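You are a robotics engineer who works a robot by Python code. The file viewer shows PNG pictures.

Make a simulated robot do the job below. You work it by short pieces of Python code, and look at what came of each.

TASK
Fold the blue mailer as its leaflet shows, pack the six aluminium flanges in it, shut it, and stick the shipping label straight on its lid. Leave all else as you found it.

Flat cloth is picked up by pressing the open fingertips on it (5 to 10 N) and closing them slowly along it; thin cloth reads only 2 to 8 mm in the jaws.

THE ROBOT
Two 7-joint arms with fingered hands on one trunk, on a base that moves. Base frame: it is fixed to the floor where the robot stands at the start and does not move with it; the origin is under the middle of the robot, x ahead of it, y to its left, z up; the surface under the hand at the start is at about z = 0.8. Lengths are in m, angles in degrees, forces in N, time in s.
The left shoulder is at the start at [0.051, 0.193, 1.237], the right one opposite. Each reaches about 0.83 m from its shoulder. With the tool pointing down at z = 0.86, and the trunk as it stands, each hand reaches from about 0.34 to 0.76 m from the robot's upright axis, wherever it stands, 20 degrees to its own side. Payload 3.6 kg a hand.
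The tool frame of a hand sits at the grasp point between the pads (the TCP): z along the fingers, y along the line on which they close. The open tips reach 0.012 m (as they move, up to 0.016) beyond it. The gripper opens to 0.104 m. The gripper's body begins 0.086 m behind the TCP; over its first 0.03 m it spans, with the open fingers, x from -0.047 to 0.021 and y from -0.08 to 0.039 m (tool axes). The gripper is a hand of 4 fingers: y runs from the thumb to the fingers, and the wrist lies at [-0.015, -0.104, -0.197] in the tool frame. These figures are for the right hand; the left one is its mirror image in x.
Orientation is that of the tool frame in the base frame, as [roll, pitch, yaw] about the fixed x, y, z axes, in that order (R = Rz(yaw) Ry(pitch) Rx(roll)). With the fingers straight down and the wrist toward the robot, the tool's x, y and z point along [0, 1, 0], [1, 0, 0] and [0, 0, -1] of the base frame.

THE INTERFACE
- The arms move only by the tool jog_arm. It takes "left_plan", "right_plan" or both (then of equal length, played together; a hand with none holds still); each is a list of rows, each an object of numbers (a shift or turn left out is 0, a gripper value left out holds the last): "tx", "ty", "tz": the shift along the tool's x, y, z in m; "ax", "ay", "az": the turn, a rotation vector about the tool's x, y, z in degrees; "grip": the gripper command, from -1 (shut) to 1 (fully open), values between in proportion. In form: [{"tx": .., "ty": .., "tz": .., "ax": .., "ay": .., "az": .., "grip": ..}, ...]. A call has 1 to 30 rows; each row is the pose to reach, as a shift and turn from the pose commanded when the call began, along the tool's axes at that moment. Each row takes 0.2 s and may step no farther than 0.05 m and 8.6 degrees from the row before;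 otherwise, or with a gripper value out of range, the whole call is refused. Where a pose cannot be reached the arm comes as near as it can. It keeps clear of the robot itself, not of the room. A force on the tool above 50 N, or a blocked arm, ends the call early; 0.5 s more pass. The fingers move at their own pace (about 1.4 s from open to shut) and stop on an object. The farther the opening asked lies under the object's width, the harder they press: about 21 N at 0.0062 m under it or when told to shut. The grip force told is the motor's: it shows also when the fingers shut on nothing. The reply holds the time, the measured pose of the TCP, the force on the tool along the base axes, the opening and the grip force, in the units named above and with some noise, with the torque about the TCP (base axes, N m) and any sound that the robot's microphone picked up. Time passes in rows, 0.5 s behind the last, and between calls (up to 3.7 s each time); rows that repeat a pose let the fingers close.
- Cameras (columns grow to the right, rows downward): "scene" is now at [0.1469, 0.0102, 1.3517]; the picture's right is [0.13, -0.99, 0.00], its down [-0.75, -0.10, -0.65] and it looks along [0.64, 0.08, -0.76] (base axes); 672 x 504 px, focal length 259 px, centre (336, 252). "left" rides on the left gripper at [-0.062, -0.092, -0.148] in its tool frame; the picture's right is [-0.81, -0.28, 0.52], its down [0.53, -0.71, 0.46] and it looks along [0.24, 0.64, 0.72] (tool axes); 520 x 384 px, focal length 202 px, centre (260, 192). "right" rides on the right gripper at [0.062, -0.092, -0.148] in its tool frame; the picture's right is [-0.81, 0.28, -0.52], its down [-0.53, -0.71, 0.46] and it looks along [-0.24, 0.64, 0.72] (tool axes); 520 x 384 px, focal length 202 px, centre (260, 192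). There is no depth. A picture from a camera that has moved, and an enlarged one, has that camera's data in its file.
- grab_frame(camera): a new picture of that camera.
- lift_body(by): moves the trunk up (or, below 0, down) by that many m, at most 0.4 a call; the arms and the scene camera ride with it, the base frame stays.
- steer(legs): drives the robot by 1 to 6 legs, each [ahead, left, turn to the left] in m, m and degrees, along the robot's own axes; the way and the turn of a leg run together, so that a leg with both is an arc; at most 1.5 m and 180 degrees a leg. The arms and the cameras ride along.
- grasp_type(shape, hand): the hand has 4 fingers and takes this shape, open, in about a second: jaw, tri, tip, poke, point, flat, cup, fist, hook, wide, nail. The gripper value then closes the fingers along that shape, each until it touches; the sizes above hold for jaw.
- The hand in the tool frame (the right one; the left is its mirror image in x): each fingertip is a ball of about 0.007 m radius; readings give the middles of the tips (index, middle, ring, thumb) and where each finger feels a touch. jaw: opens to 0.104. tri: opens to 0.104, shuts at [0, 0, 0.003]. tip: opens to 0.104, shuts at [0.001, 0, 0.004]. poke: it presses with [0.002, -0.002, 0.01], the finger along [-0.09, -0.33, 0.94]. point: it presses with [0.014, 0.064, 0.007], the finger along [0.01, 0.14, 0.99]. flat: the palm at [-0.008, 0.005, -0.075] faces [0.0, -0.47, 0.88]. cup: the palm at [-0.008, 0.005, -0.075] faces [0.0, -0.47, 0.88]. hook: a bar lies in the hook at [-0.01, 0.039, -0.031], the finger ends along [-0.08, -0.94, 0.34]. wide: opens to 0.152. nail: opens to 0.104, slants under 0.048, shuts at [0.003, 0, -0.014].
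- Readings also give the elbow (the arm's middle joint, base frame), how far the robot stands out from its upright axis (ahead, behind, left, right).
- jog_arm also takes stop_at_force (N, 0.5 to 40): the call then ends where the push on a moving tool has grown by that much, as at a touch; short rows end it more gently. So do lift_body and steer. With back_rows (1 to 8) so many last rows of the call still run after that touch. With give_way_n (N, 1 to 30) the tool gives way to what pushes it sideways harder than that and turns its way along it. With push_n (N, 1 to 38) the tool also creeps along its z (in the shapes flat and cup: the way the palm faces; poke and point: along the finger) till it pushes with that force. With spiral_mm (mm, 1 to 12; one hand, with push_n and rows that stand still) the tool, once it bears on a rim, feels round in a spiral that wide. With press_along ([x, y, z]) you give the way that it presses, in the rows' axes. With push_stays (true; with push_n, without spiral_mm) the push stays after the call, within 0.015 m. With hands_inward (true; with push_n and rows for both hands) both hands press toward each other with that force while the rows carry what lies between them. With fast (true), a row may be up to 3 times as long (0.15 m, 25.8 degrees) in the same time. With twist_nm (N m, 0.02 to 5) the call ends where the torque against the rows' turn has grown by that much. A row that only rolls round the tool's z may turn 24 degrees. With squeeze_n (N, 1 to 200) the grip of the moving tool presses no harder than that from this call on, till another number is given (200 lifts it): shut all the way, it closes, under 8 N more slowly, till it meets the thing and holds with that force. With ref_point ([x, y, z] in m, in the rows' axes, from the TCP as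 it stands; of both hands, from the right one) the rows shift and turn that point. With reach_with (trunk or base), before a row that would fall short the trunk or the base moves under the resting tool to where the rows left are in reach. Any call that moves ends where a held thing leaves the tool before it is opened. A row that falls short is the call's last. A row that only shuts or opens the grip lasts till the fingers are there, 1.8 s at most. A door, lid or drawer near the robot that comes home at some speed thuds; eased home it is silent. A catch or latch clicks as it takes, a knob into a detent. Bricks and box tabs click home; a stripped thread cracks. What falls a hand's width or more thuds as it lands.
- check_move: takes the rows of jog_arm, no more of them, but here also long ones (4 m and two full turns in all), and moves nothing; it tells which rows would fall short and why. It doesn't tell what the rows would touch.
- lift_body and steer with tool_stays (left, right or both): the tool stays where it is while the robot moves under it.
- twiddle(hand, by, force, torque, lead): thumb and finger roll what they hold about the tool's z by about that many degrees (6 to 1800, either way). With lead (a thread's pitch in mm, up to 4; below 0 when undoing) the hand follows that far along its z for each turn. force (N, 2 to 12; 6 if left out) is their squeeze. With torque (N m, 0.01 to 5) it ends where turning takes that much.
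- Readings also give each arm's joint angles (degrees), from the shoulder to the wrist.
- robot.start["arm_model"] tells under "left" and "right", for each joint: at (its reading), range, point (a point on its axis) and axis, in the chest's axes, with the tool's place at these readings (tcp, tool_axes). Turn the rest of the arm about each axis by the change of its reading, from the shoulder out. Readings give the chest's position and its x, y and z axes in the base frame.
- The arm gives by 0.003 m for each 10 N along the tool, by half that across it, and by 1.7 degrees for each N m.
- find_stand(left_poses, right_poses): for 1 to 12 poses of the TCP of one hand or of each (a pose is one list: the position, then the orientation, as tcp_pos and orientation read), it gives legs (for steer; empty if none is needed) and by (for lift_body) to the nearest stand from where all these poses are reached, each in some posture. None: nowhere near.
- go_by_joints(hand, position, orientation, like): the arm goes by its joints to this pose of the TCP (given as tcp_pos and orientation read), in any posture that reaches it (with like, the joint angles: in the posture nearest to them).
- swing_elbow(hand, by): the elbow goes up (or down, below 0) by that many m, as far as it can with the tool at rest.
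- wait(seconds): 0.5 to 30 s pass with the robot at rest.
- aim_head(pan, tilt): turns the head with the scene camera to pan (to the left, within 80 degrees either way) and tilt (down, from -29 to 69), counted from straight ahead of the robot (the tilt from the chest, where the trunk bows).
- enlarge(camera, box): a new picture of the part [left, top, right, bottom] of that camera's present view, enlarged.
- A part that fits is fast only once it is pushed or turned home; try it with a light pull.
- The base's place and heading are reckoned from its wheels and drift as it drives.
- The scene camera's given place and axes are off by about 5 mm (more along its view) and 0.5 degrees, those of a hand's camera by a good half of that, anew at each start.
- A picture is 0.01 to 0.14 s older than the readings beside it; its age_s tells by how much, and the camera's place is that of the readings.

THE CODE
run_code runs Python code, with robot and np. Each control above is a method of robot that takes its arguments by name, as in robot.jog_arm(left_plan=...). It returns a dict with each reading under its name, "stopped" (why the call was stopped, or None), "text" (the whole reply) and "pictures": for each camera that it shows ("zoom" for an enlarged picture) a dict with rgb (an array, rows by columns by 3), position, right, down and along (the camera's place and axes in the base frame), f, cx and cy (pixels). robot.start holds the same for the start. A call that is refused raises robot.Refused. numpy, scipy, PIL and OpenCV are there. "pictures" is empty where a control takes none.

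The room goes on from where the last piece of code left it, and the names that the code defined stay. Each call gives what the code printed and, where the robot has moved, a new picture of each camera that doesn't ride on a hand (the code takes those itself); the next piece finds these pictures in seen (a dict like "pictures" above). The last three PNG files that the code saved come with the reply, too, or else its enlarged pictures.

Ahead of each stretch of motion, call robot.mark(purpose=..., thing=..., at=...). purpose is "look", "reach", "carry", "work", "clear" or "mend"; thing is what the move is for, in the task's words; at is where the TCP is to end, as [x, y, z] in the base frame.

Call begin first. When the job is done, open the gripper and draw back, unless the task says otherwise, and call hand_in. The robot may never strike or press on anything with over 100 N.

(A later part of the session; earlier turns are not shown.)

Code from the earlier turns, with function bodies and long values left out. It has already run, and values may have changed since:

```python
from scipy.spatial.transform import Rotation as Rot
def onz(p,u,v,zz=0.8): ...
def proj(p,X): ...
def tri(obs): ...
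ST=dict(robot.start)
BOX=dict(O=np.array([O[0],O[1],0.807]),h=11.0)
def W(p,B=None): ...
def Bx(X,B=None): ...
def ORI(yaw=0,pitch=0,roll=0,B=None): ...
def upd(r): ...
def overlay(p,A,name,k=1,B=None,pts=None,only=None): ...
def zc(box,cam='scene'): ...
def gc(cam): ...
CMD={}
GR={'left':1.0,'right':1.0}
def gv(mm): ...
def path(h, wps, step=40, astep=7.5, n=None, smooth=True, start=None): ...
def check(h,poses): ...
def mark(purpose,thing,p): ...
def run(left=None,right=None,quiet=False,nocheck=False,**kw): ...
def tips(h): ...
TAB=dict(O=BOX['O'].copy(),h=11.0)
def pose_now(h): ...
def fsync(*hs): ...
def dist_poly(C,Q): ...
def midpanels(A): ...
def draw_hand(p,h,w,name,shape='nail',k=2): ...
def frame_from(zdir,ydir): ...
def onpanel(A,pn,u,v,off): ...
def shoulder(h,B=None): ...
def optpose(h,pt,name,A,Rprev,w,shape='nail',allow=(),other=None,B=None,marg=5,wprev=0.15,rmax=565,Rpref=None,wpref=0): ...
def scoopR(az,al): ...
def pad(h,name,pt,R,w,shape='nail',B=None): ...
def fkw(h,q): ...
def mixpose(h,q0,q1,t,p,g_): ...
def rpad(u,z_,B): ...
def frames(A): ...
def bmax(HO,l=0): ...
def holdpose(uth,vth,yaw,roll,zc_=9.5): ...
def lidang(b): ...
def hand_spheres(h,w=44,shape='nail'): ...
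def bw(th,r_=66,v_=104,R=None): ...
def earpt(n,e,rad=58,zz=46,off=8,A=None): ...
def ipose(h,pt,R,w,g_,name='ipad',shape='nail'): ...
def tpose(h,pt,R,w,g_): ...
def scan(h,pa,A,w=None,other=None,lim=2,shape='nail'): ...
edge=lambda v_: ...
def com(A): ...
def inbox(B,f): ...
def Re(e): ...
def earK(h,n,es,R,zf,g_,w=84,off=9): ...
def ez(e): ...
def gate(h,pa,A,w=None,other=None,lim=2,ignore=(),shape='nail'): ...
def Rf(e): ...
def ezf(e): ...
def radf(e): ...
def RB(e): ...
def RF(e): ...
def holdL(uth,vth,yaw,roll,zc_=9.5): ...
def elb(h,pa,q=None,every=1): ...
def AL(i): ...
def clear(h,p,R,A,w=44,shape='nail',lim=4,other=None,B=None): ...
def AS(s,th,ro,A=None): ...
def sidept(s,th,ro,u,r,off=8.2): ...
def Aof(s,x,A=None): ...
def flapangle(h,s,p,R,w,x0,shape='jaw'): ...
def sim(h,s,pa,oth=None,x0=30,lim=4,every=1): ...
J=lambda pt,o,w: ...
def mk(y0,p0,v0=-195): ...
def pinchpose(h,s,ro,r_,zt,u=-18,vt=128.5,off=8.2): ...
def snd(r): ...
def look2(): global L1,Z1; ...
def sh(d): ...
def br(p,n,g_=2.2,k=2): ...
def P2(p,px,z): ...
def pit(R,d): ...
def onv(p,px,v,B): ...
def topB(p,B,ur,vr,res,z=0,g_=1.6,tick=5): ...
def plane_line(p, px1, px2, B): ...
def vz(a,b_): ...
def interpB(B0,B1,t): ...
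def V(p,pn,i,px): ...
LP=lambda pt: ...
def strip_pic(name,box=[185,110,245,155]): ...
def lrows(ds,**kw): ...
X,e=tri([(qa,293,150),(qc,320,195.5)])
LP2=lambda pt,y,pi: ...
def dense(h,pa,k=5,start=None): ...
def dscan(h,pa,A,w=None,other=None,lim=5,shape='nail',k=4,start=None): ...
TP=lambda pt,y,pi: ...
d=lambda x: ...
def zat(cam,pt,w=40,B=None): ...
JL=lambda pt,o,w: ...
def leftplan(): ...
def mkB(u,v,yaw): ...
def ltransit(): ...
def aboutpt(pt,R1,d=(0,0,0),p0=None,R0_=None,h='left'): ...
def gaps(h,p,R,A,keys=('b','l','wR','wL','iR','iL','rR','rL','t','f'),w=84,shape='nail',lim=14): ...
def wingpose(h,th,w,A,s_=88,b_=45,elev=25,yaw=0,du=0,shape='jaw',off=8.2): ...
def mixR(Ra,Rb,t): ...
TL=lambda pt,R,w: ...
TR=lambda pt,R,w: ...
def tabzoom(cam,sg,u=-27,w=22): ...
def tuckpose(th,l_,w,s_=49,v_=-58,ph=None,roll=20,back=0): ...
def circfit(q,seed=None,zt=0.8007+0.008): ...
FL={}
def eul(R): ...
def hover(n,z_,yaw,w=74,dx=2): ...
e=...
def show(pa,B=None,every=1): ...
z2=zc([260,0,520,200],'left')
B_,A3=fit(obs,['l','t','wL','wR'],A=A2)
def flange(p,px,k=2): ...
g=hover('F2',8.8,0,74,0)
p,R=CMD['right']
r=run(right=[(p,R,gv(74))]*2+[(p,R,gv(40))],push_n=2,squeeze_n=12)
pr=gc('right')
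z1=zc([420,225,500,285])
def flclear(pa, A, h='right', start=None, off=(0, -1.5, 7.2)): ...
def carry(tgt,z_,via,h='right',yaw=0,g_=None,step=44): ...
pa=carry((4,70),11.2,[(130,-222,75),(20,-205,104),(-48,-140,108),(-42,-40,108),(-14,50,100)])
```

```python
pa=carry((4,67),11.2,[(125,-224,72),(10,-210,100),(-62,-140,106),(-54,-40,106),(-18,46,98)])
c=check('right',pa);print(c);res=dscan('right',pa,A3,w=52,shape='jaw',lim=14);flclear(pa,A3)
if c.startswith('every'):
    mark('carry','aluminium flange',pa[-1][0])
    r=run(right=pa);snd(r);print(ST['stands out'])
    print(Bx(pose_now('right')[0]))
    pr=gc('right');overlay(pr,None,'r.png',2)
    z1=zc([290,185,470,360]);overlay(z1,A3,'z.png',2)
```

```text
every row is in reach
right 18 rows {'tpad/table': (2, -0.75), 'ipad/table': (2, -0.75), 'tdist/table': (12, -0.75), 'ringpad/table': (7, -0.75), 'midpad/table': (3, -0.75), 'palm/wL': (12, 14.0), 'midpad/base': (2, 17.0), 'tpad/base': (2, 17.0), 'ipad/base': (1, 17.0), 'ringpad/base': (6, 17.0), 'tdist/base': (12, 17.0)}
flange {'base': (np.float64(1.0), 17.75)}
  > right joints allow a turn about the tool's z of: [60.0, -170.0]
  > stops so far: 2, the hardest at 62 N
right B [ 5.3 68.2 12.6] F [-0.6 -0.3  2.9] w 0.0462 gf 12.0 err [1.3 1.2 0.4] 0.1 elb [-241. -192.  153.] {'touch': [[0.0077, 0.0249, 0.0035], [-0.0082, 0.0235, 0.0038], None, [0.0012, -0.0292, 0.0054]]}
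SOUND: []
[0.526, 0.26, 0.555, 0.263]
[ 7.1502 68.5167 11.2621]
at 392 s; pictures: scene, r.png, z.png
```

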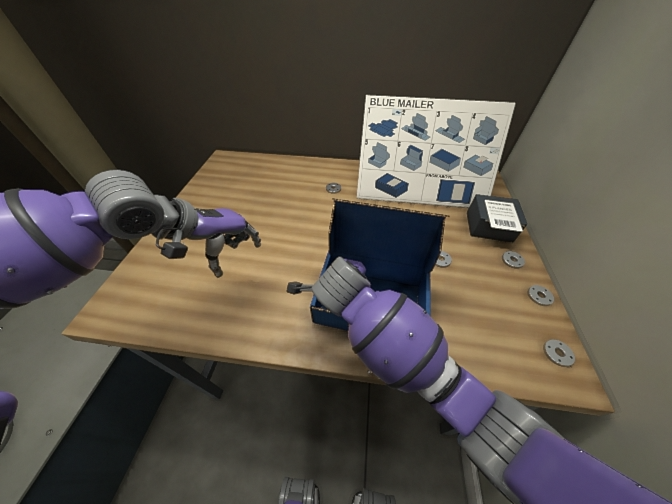

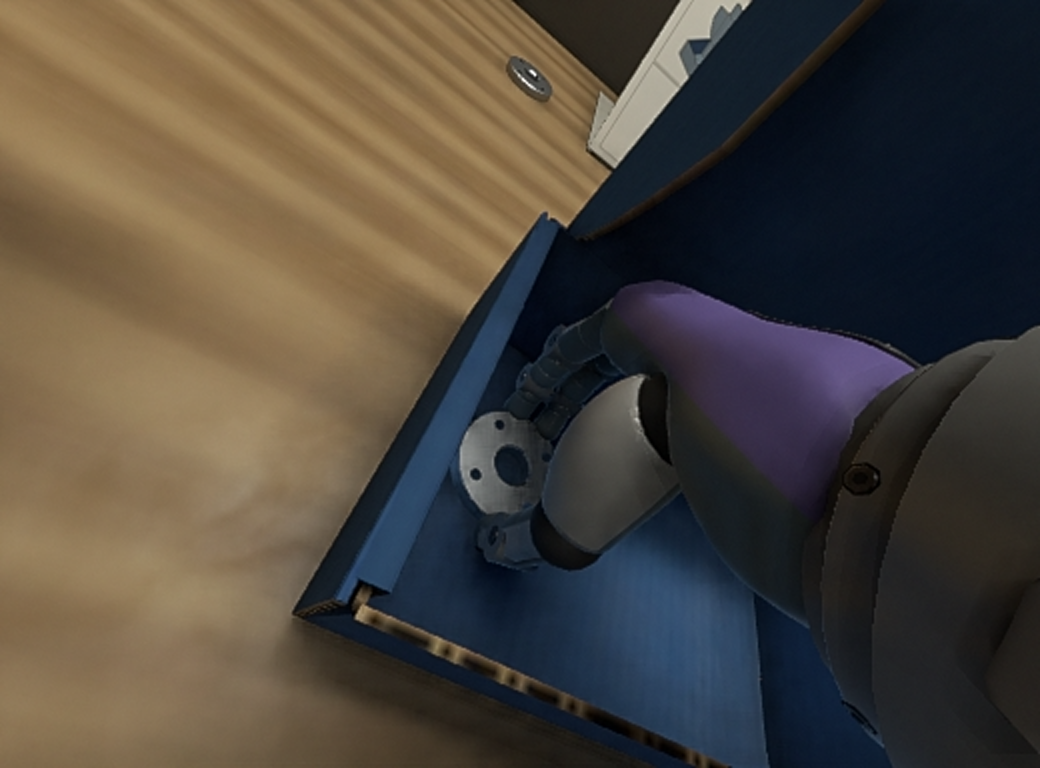

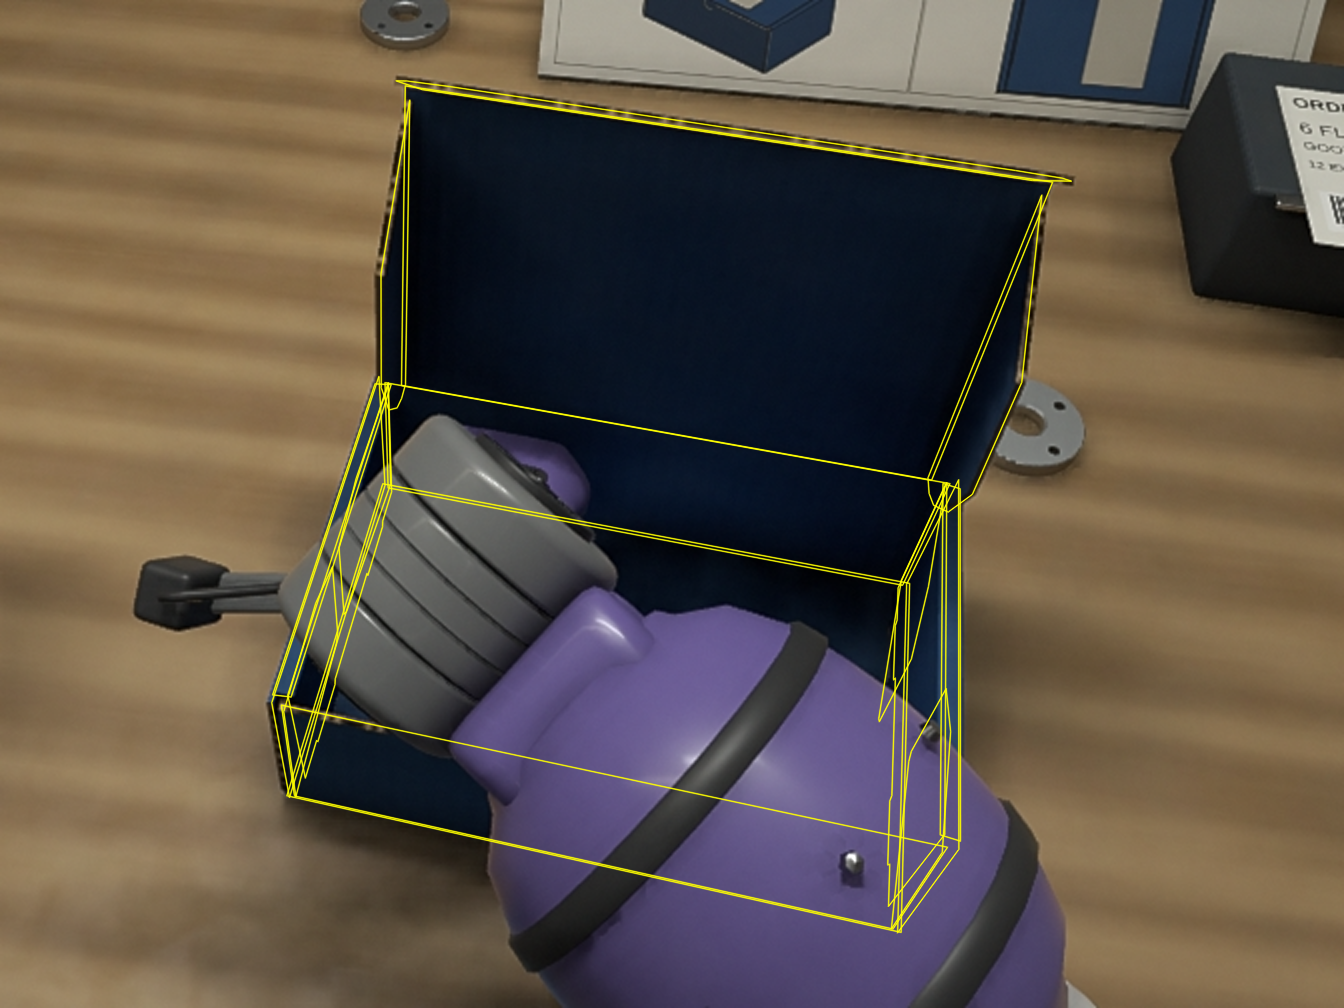

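```python
def fetch(n,yaw,via,h='right',wrel=68,w=74,z_=9.0,step=46,dy=1.0):
    p,R=CMD[h];g=hover(n,z_,yaw,w,0);g=(g[0]+g[1][:,1]*dy/1000,g[1],g[2]);R1=g[1]
    up=[(p,R,gv(wrel)),(p+[0,0,.012],R,gv(wrel))]
    wp=[(W(v_[:3]),mixR(R,R1,v_[3]),gv(wrel)) for v_ in via]+[(g[0]+[0,0,.048],R1,gv(w+2))]
    pa=up+path(h,wp,start=up[-1],step=step)
    pa+=[(g[0]+[0,0,.022],R1,gv(w+2)),(g[0]+[0,0,.006],R1,gv(w)),g]
    return pa
print(Bx(W(FL['F1'],TAB)))
sv=CMD['right'];fsync('right');CMD['right'][0][2]-=.0006
pa=fetch('F1',22,[(-2,60,70,0),(-30,20,104,0),(-66,-60,106,0),(-62,-150,104,.1),(20,-215,92,.5),(120,-205,76,.9)])
show(pa);c=check('right',pa);print(c);res=dscan('right',pa,A3,shape='jaw',lim=16)
elb('right',pa,every=2)
```

```text
[ 176.288  -167.9372    5.7   ]
0 [ 7. 69. 11.] z [-0. -0. -1.] y [ 1.  0. -0.] w 68
1 [ 7. 69. 23.] z [-0. -0. -1.] y [ 1.  0. -0.] w 68
2 [-1. 61. 66.] z [-0. -0. -1.] y [ 1.  0. -0.] w 68
3 [-19.  37.  97.] z [-0. -0. -1.] y [ 1.  0. -0.] w 68
4 [-41.   2. 105.] z [-0. -0. -1.] y [ 1.  0. -0.] w 68
5 [-61. -38. 106.] z [-0. -0. -1.] y [ 1.  0. -0.] w 68
6 [-67. -81. 106.] z [-0. -0. -1.] y [ 1.    0.01 -0.  ] w 68
7 [ -65. -128.  105.] z [-0. -0. -1.] y [ 1.    0.04 -0.  ] w 68
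8 [ -56. -163.  103.] z [-0. -0. -1.] y [ 1.    0.08 -0.  ] w 68
9 [ -23. -197.   98.] z [-0. -0. -1.] y [ 0.99  0.16 -0.  ] w 68
10 [  19. -215.   92.] z [-0. -0. -1.] y [ 0.97  0.24 -0.  ] w 68
11 [  62. -215.   86.] z [-0. -0. -1.] y [ 0.95  0.31 -0.  ] w 68
12 [ 106. -208.   79.] z [-0. -0. -1.] y [ 0.92  0.39 -0.  ] w 68
13 [ 143. -195.   70.] z [-0. -0. -1.] y [ 0.9   0.43 -0.  ] w 71
14 [ 177. -167.   57.] z [-0.  0. -1.] y [ 0.89  0.46 -0.  ] w 76
15 [ 177. -167.   31.] z [ 0.  0. -1.] y [0.89 0.46 0.  ] w 76
16 [ 177. -167.   15.] z [ 0.  0. -1.] y [0.89 0.46 0.  ] w 74
17 [ 177. -167.    9.] z [ 0.  0. -1.] y [0.89 0.46 0.  ] w 74
every row is in reach
right 18 rows {'idist/base': (15, -0.75), 'tpad/base': (1, -0.75), 'ipad/base': (0, -0.75), 'tdist/base': (10, -0.75), 'imid/base': (15, -0.75), 'ringpad/base': (5, -0.75), 'mid/base': (16, -0.75), 'midpad/base': (1, -0.75), 'iprox/b': (10, 0.0), 'imid/b': (11, 0.0), 'ring/b': (9, 0.0), 'mid/b': (10, 0.0), 'tpad/table': (1, 17.0), 'ipad/table': (1, 17.0), 'tdist/table': (11, 17.0), 'ringpad/table': (5, 17.0), 'midpad/table': (1, 17.0), 'ring/l': (11, 1.0), 'palm/wL': (13, 0.75), 'idist/b': (16, 0.5), 'iprox/l': (12, 1.25), 'mid/l': (12, 1.25), 'imid/l': (13, 1.25), 'idist/table': (15, 17.0), 'imid/table': (15, 17.0)}
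[-219. -202.  156.] [-51.  28. 208.] 0.0 [ 45.   6. -53.  97.  -9. -87.  58.]
[-206. -206.  162.] [-60.  22. 263.] 0.0 [ 47.   6. -52. 106.  -7. -97.  56.]
[-233. -246.  153.] [-105.  -34.  302.] 0.0 [  42.   13.  -47.  125.   -6. -107.   51.]
[-287. -316.  155.] [-139. -115.  303.] 0.0 [  31.   26.  -37.  138.    0. -104.   48.]
[-329. -391.  192.] [-136. -205.  300.] 0.0 [ 22.  41. -20. 140.  16. -90.  43.]
[-308. -414.  216.] [ -62. -280.  290.] 0.0 [ 27.  46. -13. 122.  34. -75.  24.]
[-240. -381.  213.] [  30. -298.  276.] 0.0 [ 43.  38. -18.  99.  41. -70.   4.]
[-173. -327.  221.] [ 109. -271.  254.] 0.0 [ 57.  27. -24.  76.  41. -65.  -8.]
[-176. -318.  212.] [ 109. -271.  212.] 0.0 [ 55.  25. -25.  70.  41. -58. -11.]
at 392 s; pictures: scene
```

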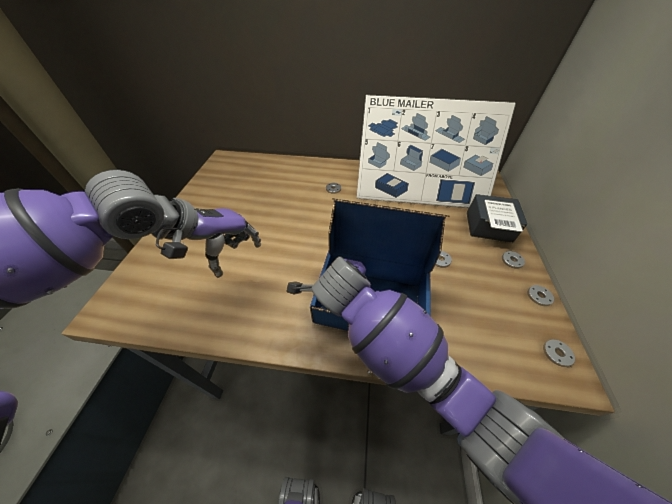

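```python
print(sorted(set(hand_spheres('right',74,'jaw')[0])))
assert any('cam' in n for n in hand_spheres('right',74,'jaw')[0])
mark('reach','aluminium flange',pa[-1][0])
r=run(right=pa);snd(r);print(ST['stands out'])
print(Bx(pose_now('right')[0],TAB))
pr=gc('right');overlay(pr,None,'r.png',2)
z1=zc([290,185,470,360]);overlay(z1,A3,'z.png',2)
```

```text
[np.str_('cam'), np.str_('cuff'), np.str_('idist'), np.str_('imid'), np.str_('ipad'), np.str_('iprox'), np.str_('mid'), np.str_('midpad'), np.str_('palm'), np.str_('ring'), np.str_('ringpad'), np.str_('tbulge'), np.str_('tdist'), np.str_('tpad'), np.str_('tprox'), np.str_('wrist')]
  > right joints allow a turn about the tool's z of: [110.0, -50.0]
  > stops so far: 2, the hardest at 62 N
right B [ 174.1 -169.3    7.5] F [ 0.2 -0.6  0.4] w 0.0743 gf 0.0 err [-3.  -1.8 -1.5] 0.4 elb [-187. -323.  224.] {}
SOUND: []
[0.681, 0.26, 0.555, 0.41]
[ 197.4333 -218.7927    8.6319]
at 397 s; pictures: scene, r.png, z.png
```

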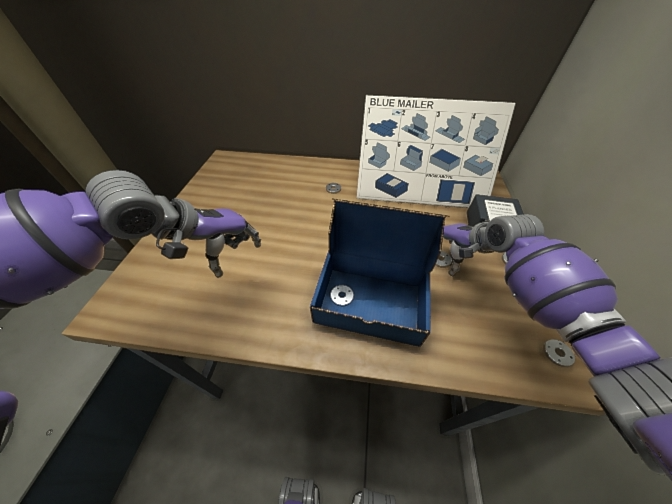

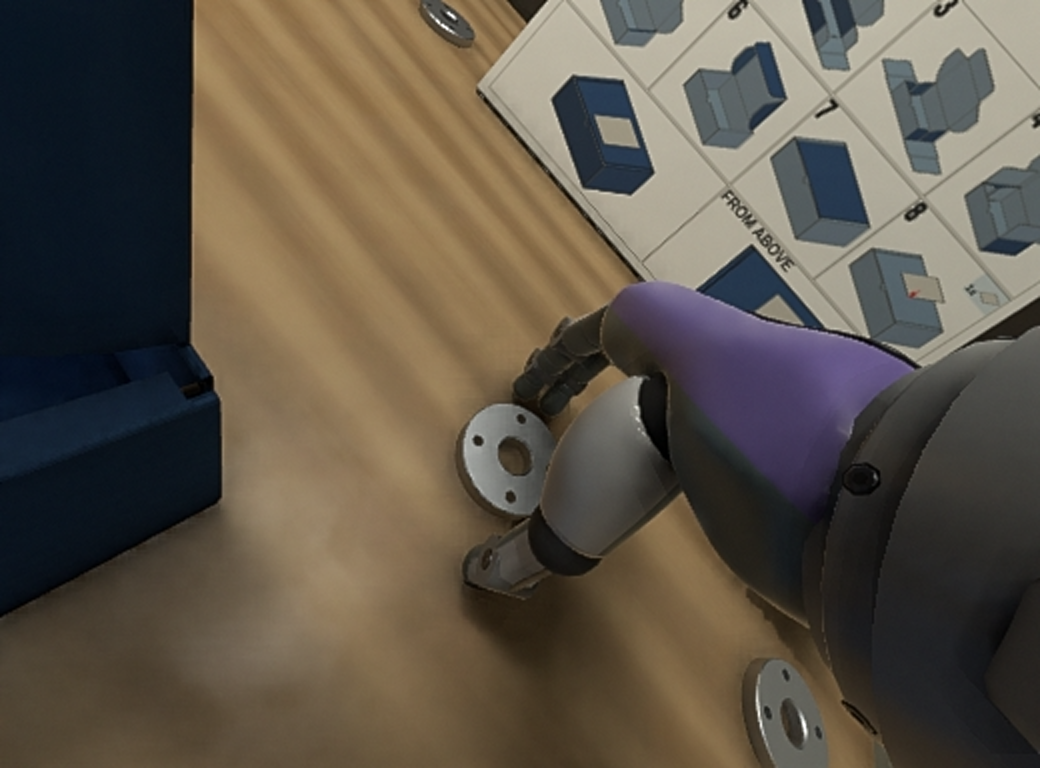

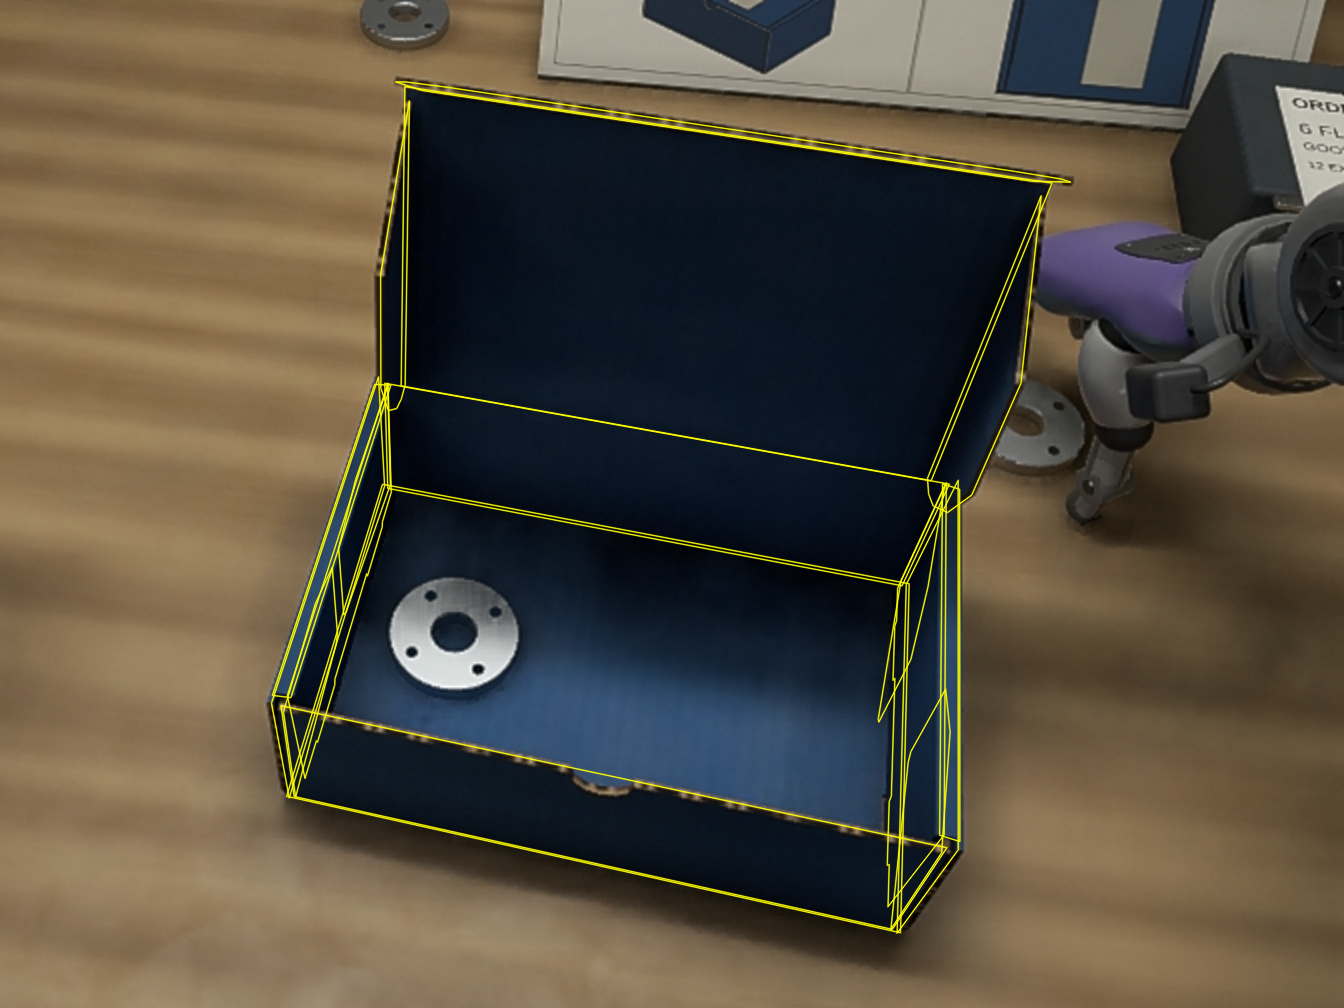

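```python
def pavg(h,n=6):
    X=[pose_now(h) for _ in range(n)]
    return np.mean([x[0] for x in X],0),Rot.from_matrix(np.array([x[1] for x in X])).mean().as_matrix()
def async_(h):
    p,R=pavg(h);F_=np.array(ST[h+'_contact_force']);
    if np.linalg.norm(F_)>1.5: p=p-0.00015*F_-0.00015*(F_@R[:,2])*R[:,2]
    CMD[h]=[p,R]
def inflange(p,px,z_=8,k=2):
    P=np.array([Bx(onz(p,x/k,y/k,BOX['O'][2]+z_/1000)) for x,y in px]);c=P.mean(0);print(c.round(1),np.linalg.norm(P-c,axis=1).round(1));return c
inflange(z1,[(431,595),(495,611),(478,669),(411,652)])
def grab(h='right',w=74):
    async_(h);p,R=CMD[h]
    r=run(**{h:[(p,R,GR[h])]+[(p,R,gv(40))]},push_n=2,squeeze_n=12);async_(h)
    print(Bx(CMD[h][0],TAB),[Bx(t,TAB).round(1) for t in tips(h)],r['t'])
    return r
r=grab()
pa=carry((5,68),19.4,[(118,-208,72),(10,-212,100),(-62,-140,106),(-54,-40,106),(-18,46,100)])
c=check('right',pa);print(c);res=dscan('right',pa,A3,w=52,shape='jaw',lim=14);flclear(pa,A3)
pr=gc('right');overlay(pr,None,'r.png',2)
```

```text
[ 4.9 68.9  8. ] [20.1 20.1 20.2 20.3]
  > right joints allow a turn about the tool's z of: [110.0, -50.0]
  > stops so far: 2, the hardest at 62 N
right B [ 173.9 -169.3    7.3] F [-0.9  0.4  2.3] w 0.045 gf 11.9 err [-0.1  0.1  0.7] 0.0 elb [-187. -323.  224.] {'mean force': [-0.4, -0.02, 1.78], 'touch': [[0.0079, 0.0245, 0.0046], [-0.0075, 0.0233, 0.0034], None, [0.0014, -0.0291, 0.0041]]}
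[ 197.4222 -218.7125    7.7448] [array([ 221. , -200.5,    3.4]), array([ 226.1, -218. ,    3.3]), array([ 199.9, -245.5,   66.8]), array([ 166.3, -231.9,    4.6])] 398.5
every row is in reach
right 18 rows {'tpad/table': (1, -0.75), 'ipad/table': (1, -0.75), 'tdist/table': (11, -0.75), 'ringpad/table': (6, -0.75), 'midpad/table': (2, -0.75), 'palm/wL': (11, 14.0), 'midpad/base': (10, 17.0), 'tpad/base': (10, 17.0), 'ipad/base': (10, 17.0)}
flange {'base': (np.float64(9.2), 17.75), 'iL': (np.float64(15.0), 17.75)}
at 398 s; pictures: scene, r.png
```

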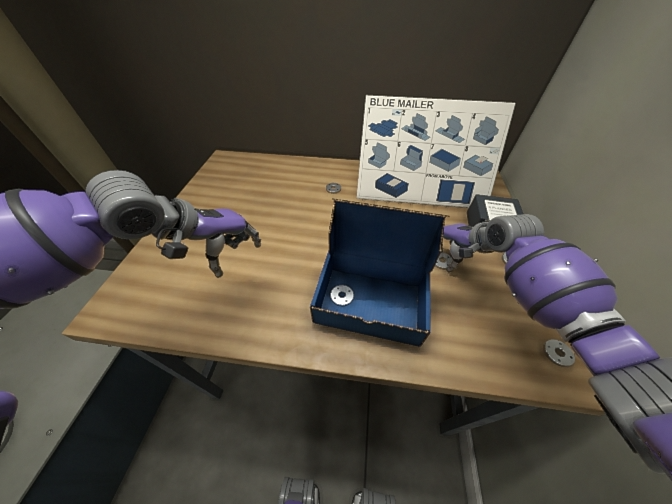

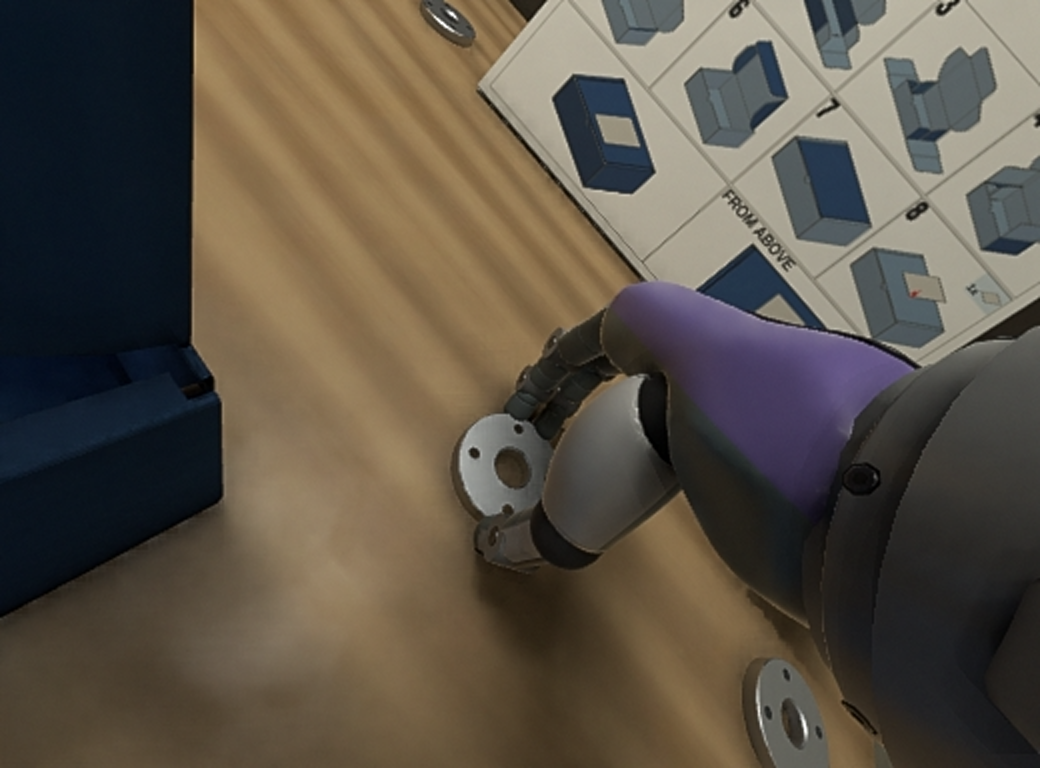

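```python
pa=carry((7,68),18.6,[(118,-208,72),(10,-212,100),(-62,-140,106),(-54,-40,106),(-18,46,100)])
mark('carry','aluminium flange',pa[-1][0])
r=run(right=pa);snd(r);print(ST['stands out'])
print(Bx(pavg('right')[0]))
pr=gc('right');overlay(pr,None,'r.png',2)
```

```text
STOPPED: stopped in row 13 (right hand): the held thing left the tool; the commanded pose is now the measured one
  > right joints allow a turn about the tool's z of: [20.0, -260.0]
  > heard: thud
  > stops so far: 2, the hardest at 62 N
  > stopped in row 13 (right hand): the held thing left the tool; the commanded pose is now the measured one
right B [-58.9 -83.6 106.6] F [ 0.1 -0.5  0.5] w 0.0377 gf 0.1 err [0. 0. 0.] 0.0 elb [-283. -325.  165.] {}
SOUND: ['heard: thud']
[0.504, 0.26, 0.552, 0.404]
[-57.096  -80.8318 106.1562]
at 402 s; pictures: scene, r.png
```

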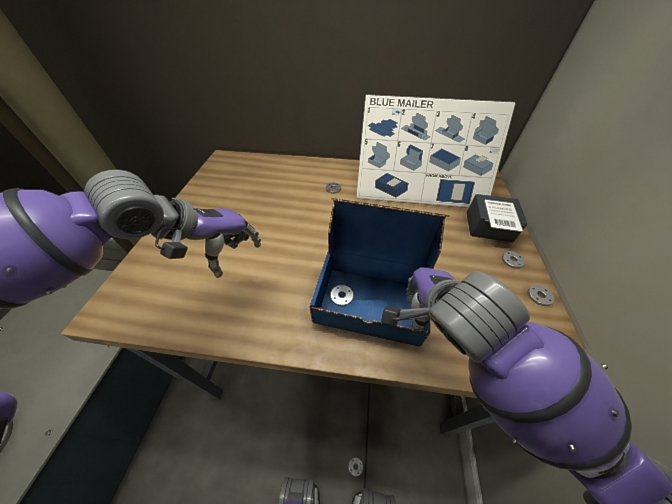

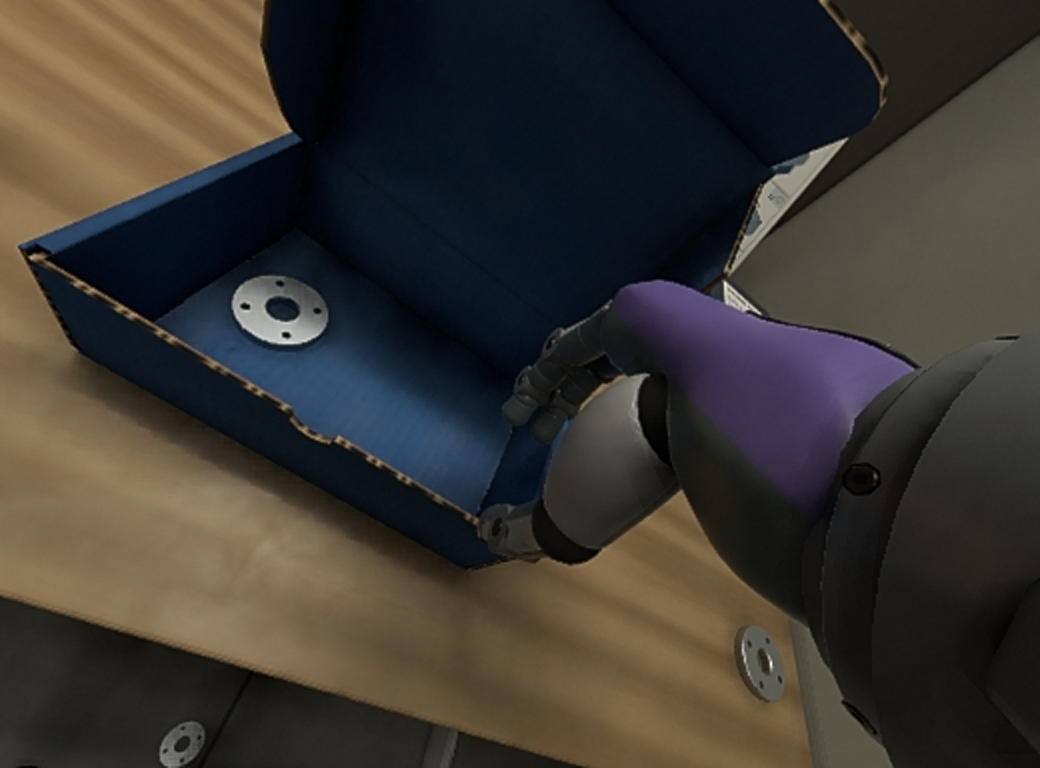

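```python
ps=gc('scene');pr=gc('right')
z1=zc([335,451,375,481]);overlay(z1,None,'z.png',1)
z2=zc([71,357,111,387],'right');overlay(z2,None,'z2.png',1)
X,e=tri([(ps,355.5,466.5),(pr,182/2,744/2)]);print(X,e,Bx(X,TAB))
X=onz(ps,355.5,466.5,.008);print(X,Bx(X,TAB));X2=onz(pr,182/2,744/2,.008);print(X2,Bx(X2,TAB))
print(ST['robot x, y, heading'],ST['trunk travel left (down, up)'],ST['chest position'])
overlay(ps,None,'s.png',2)
```

```text
Traceback (most recent call last):
  File "code256", line 3, in <module>
    z2=zc([71,357,111,387],'right');overlay(z2,None,'z2.png',1)
  File "code12", line 44, in zc
    return cor(robot.enlarge(camera=cam,box=[float(x) for x in box])['pictures']['zoom'],cam)
               ~~~~~~~~~~~~~^^^^^^^^^^^^^^^^^^^^^^^^^^^^^^^^^^^^^^^^
Refused: 387.0 is not a number from 0 to 384
at 402 s; pictures: z.png
```

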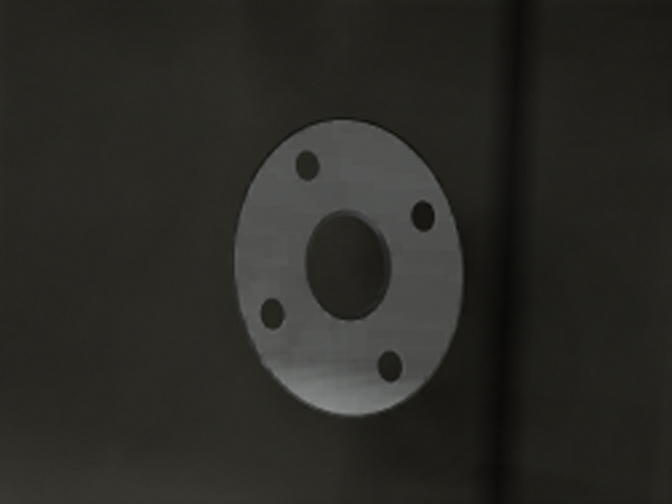

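```python
X,e=tri([(ps,355.5,466.5),(pr,182/2,744/2)]);print(X,e,Bx(X,TAB))
X=onz(z1,348,266,.008);print(X,Bx(X,TAB));X2=onz(pr,182/2,744/2,.008);print(X2,Bx(X2,TAB))
print([np.linalg.norm(onz(z1,*q,.008)-X).round(4) for q in [(307,165),(423,216),(390,366),(272,313)]])
print(ST['robot x, y, heading'],ST['trunk travel left (down, up)'],ST['chest position'])
overlay(ps,None,'s.png',2)
FX=X.copy()
for h in('right','left'):
  for yaw,pit in[(0,0),(0,-15),(0,15),(0,30),(30,0),(-30,0)]:
    R=ORI(yaw,pit,0,TAB)
    try:
        r=robot.find_stand(**{h+'_poses':[list(FX+[0,0,.002])+list(eul(R))]});print(h,yaw,pit,r['text'][:300].split('\n')[0])
    except Exception as e: print(h,yaw,pit,'ERR',e)
```

```text
[0.248  0.0718 0.1099] [0.00013616580073549275, 0.00013616580073552245] [-249.8451  -65.7608 -693.1374]
[0.2498 0.0652 0.008 ] [-249.2866  -72.5391 -795.    ]
[0.2342 0.0666 0.008 ] [-264.3388  -68.2248 -795.    ]
[np.float64(0.0218), np.float64(0.0216), np.float64(0.0212), np.float64(0.0213)]
[0.0789, 0.1, 11.0] [-0.466, 0.071] [0.1086, 0.1047, 1.2444]
right 0 0 legs: None
right 0 -15 legs: None
right 0 15 legs: None
right 0 30 legs: None
right 30 0 legs: None
right -30 0 legs: None
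left 0 0 legs: None
left 0 -15 legs: None
left 0 15 legs: None
left 0 30 legs: None
left 30 0 legs: None
left -30 0 legs: None
at 402 s; pictures: scene, s.png
```

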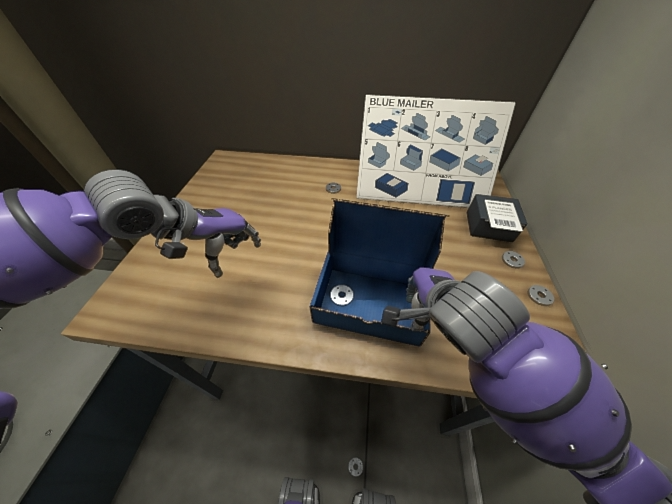

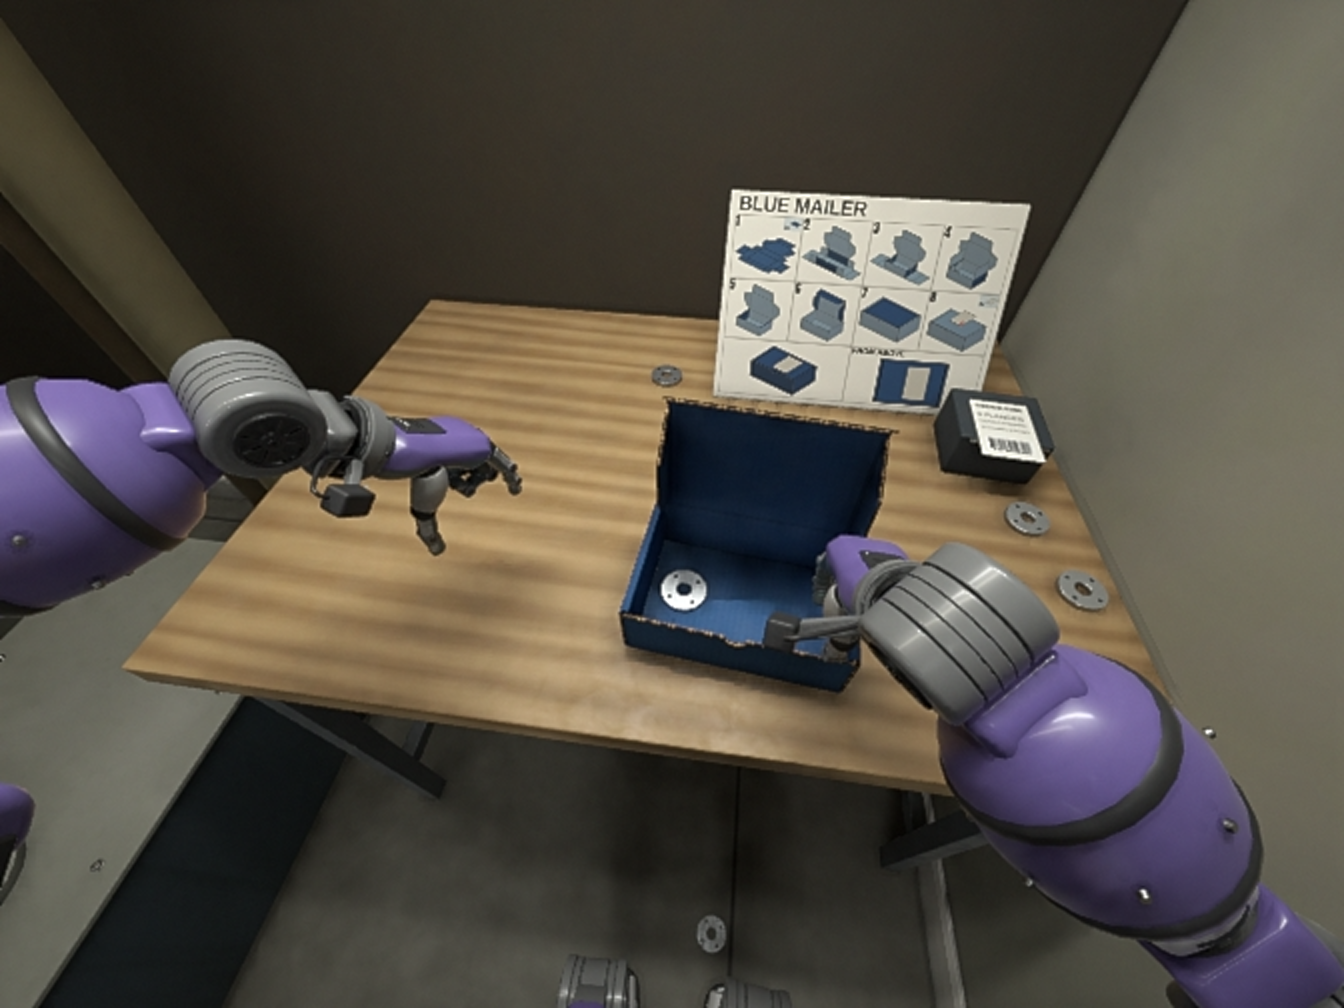

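```python
pl=gc('left');overlay(pl,None,'l.png',2)
zz=1.3517
for z_ in (.008,.05,.07,.08,.09,.1,.11):
    X=onz(z1,348,266,z_);print(z_,np.mean([np.linalg.norm(onz(z1,*q,z_)-X) for q in [(307,165),(423,216),(390,366),(272,313)]]).round(5),Bx(X,TAB).round(1),Bx(onz(pr,182/2,744/2,z_),TAB).round(1),proj(pl,X)*2)
for z_ in (.09,.12,.16,.2,.25,.3):
  for yaw,pit,rl in[(0,0,0),(0,-28,0),(0,-50,0)]:
    R=ORI(yaw,pit,rl,TAB);X=np.r_[onz(z1,348,266,.09)[:2],z_]
    r=robot.find_stand(right_poses=[list(X)+list(eul(R))]);print(z_,yaw,pit,r['text'][:200].replace('\n',' | '))
```

```text
0.008 0.02147 [-249.3  -72.5 -795. ] [-264.3  -68.2 -795. ] [1012.5328  549.5421]
0.05 0.0208 [-249.9  -70.1 -753. ] [-258.4  -67.3 -753. ] [1022.0203  547.3219]
0.07 0.02048 [-250.3  -69.  -733. ] [-255.5  -66.8 -733. ] [1026.8607  546.1893]
0.08 0.02032 [-250.4  -68.4 -723. ] [-254.1  -66.6 -723. ] [1029.3655  545.6031]
0.09 0.02016 [-250.6  -67.8 -713. ] [-252.7  -66.3 -713. ] [1031.9293  545.0032]
0.1 0.02 [-250.7  -67.2 -703. ] [-251.3  -66.1 -703. ] [1034.5543  544.3889]
0.11 0.01984 [-250.9  -66.6 -693. ] [-249.9  -65.9 -693. ] [1037.2427  543.7598]
0.09 0 0 legs: [[-0.075, 0.225, 0.0]] | by: -0.4
0.09 0 -28 legs: [[-0.075, 0.15, 0.0]] | by: -0.4
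0.09 0 -50 legs: [[-0.075, 0.075, 0.0]] | by: -0.4
0.12 0 0 legs: [[-0.075, 0.225, 0.0]] | by: -0.4
0.12 0 -28 legs: [[-0.075, 0.075, 0.0]] | by: -0.4
0.12 0 -50 legs: [[-0.075, 0.075, 0.0]] | by: -0.4
0.16 0 0 legs: [[0.0, 0.15, 0.0]] | by: -0.4
0.16 0 -28 legs: [[-0.075, 0.15, 0.0]] | by: -0.4
0.16 0 -50 legs: [[0.0, 0.15, 0.0]] | by: -0.4
0.2 0 0 legs: [[0.0, 0.15, 0.0]] | by: -0.4
0.2 0 -28 legs: [[-0.075, 0.15, 0.0]] | by: -0.4
0.2 0 -50 legs: [[-0.075, 0.075, 0.0]] | by: -0.4
0.25 0 0 legs: [[0.0, 0.15, 0.0]] | by: -0.3
0.25 0 -28 legs: [[-0.075, 0.075, 0.0]] | by: -0.3
0.25 0 -50 legs: [[-0.075, 0.075, 0.0]] | by: -0.4
0.3 0 0 legs: [[0.0, 0.225, 0.0]] | by: -0.3
0.3 0 -28 legs: [[-0.075, 0.075, 0.0]] | by: -0.3
0.3 0 -50 legs: [[0.0, -0.075, 0.0]] | by: -0.3
at 402 s; pictures: scene, l.png
```

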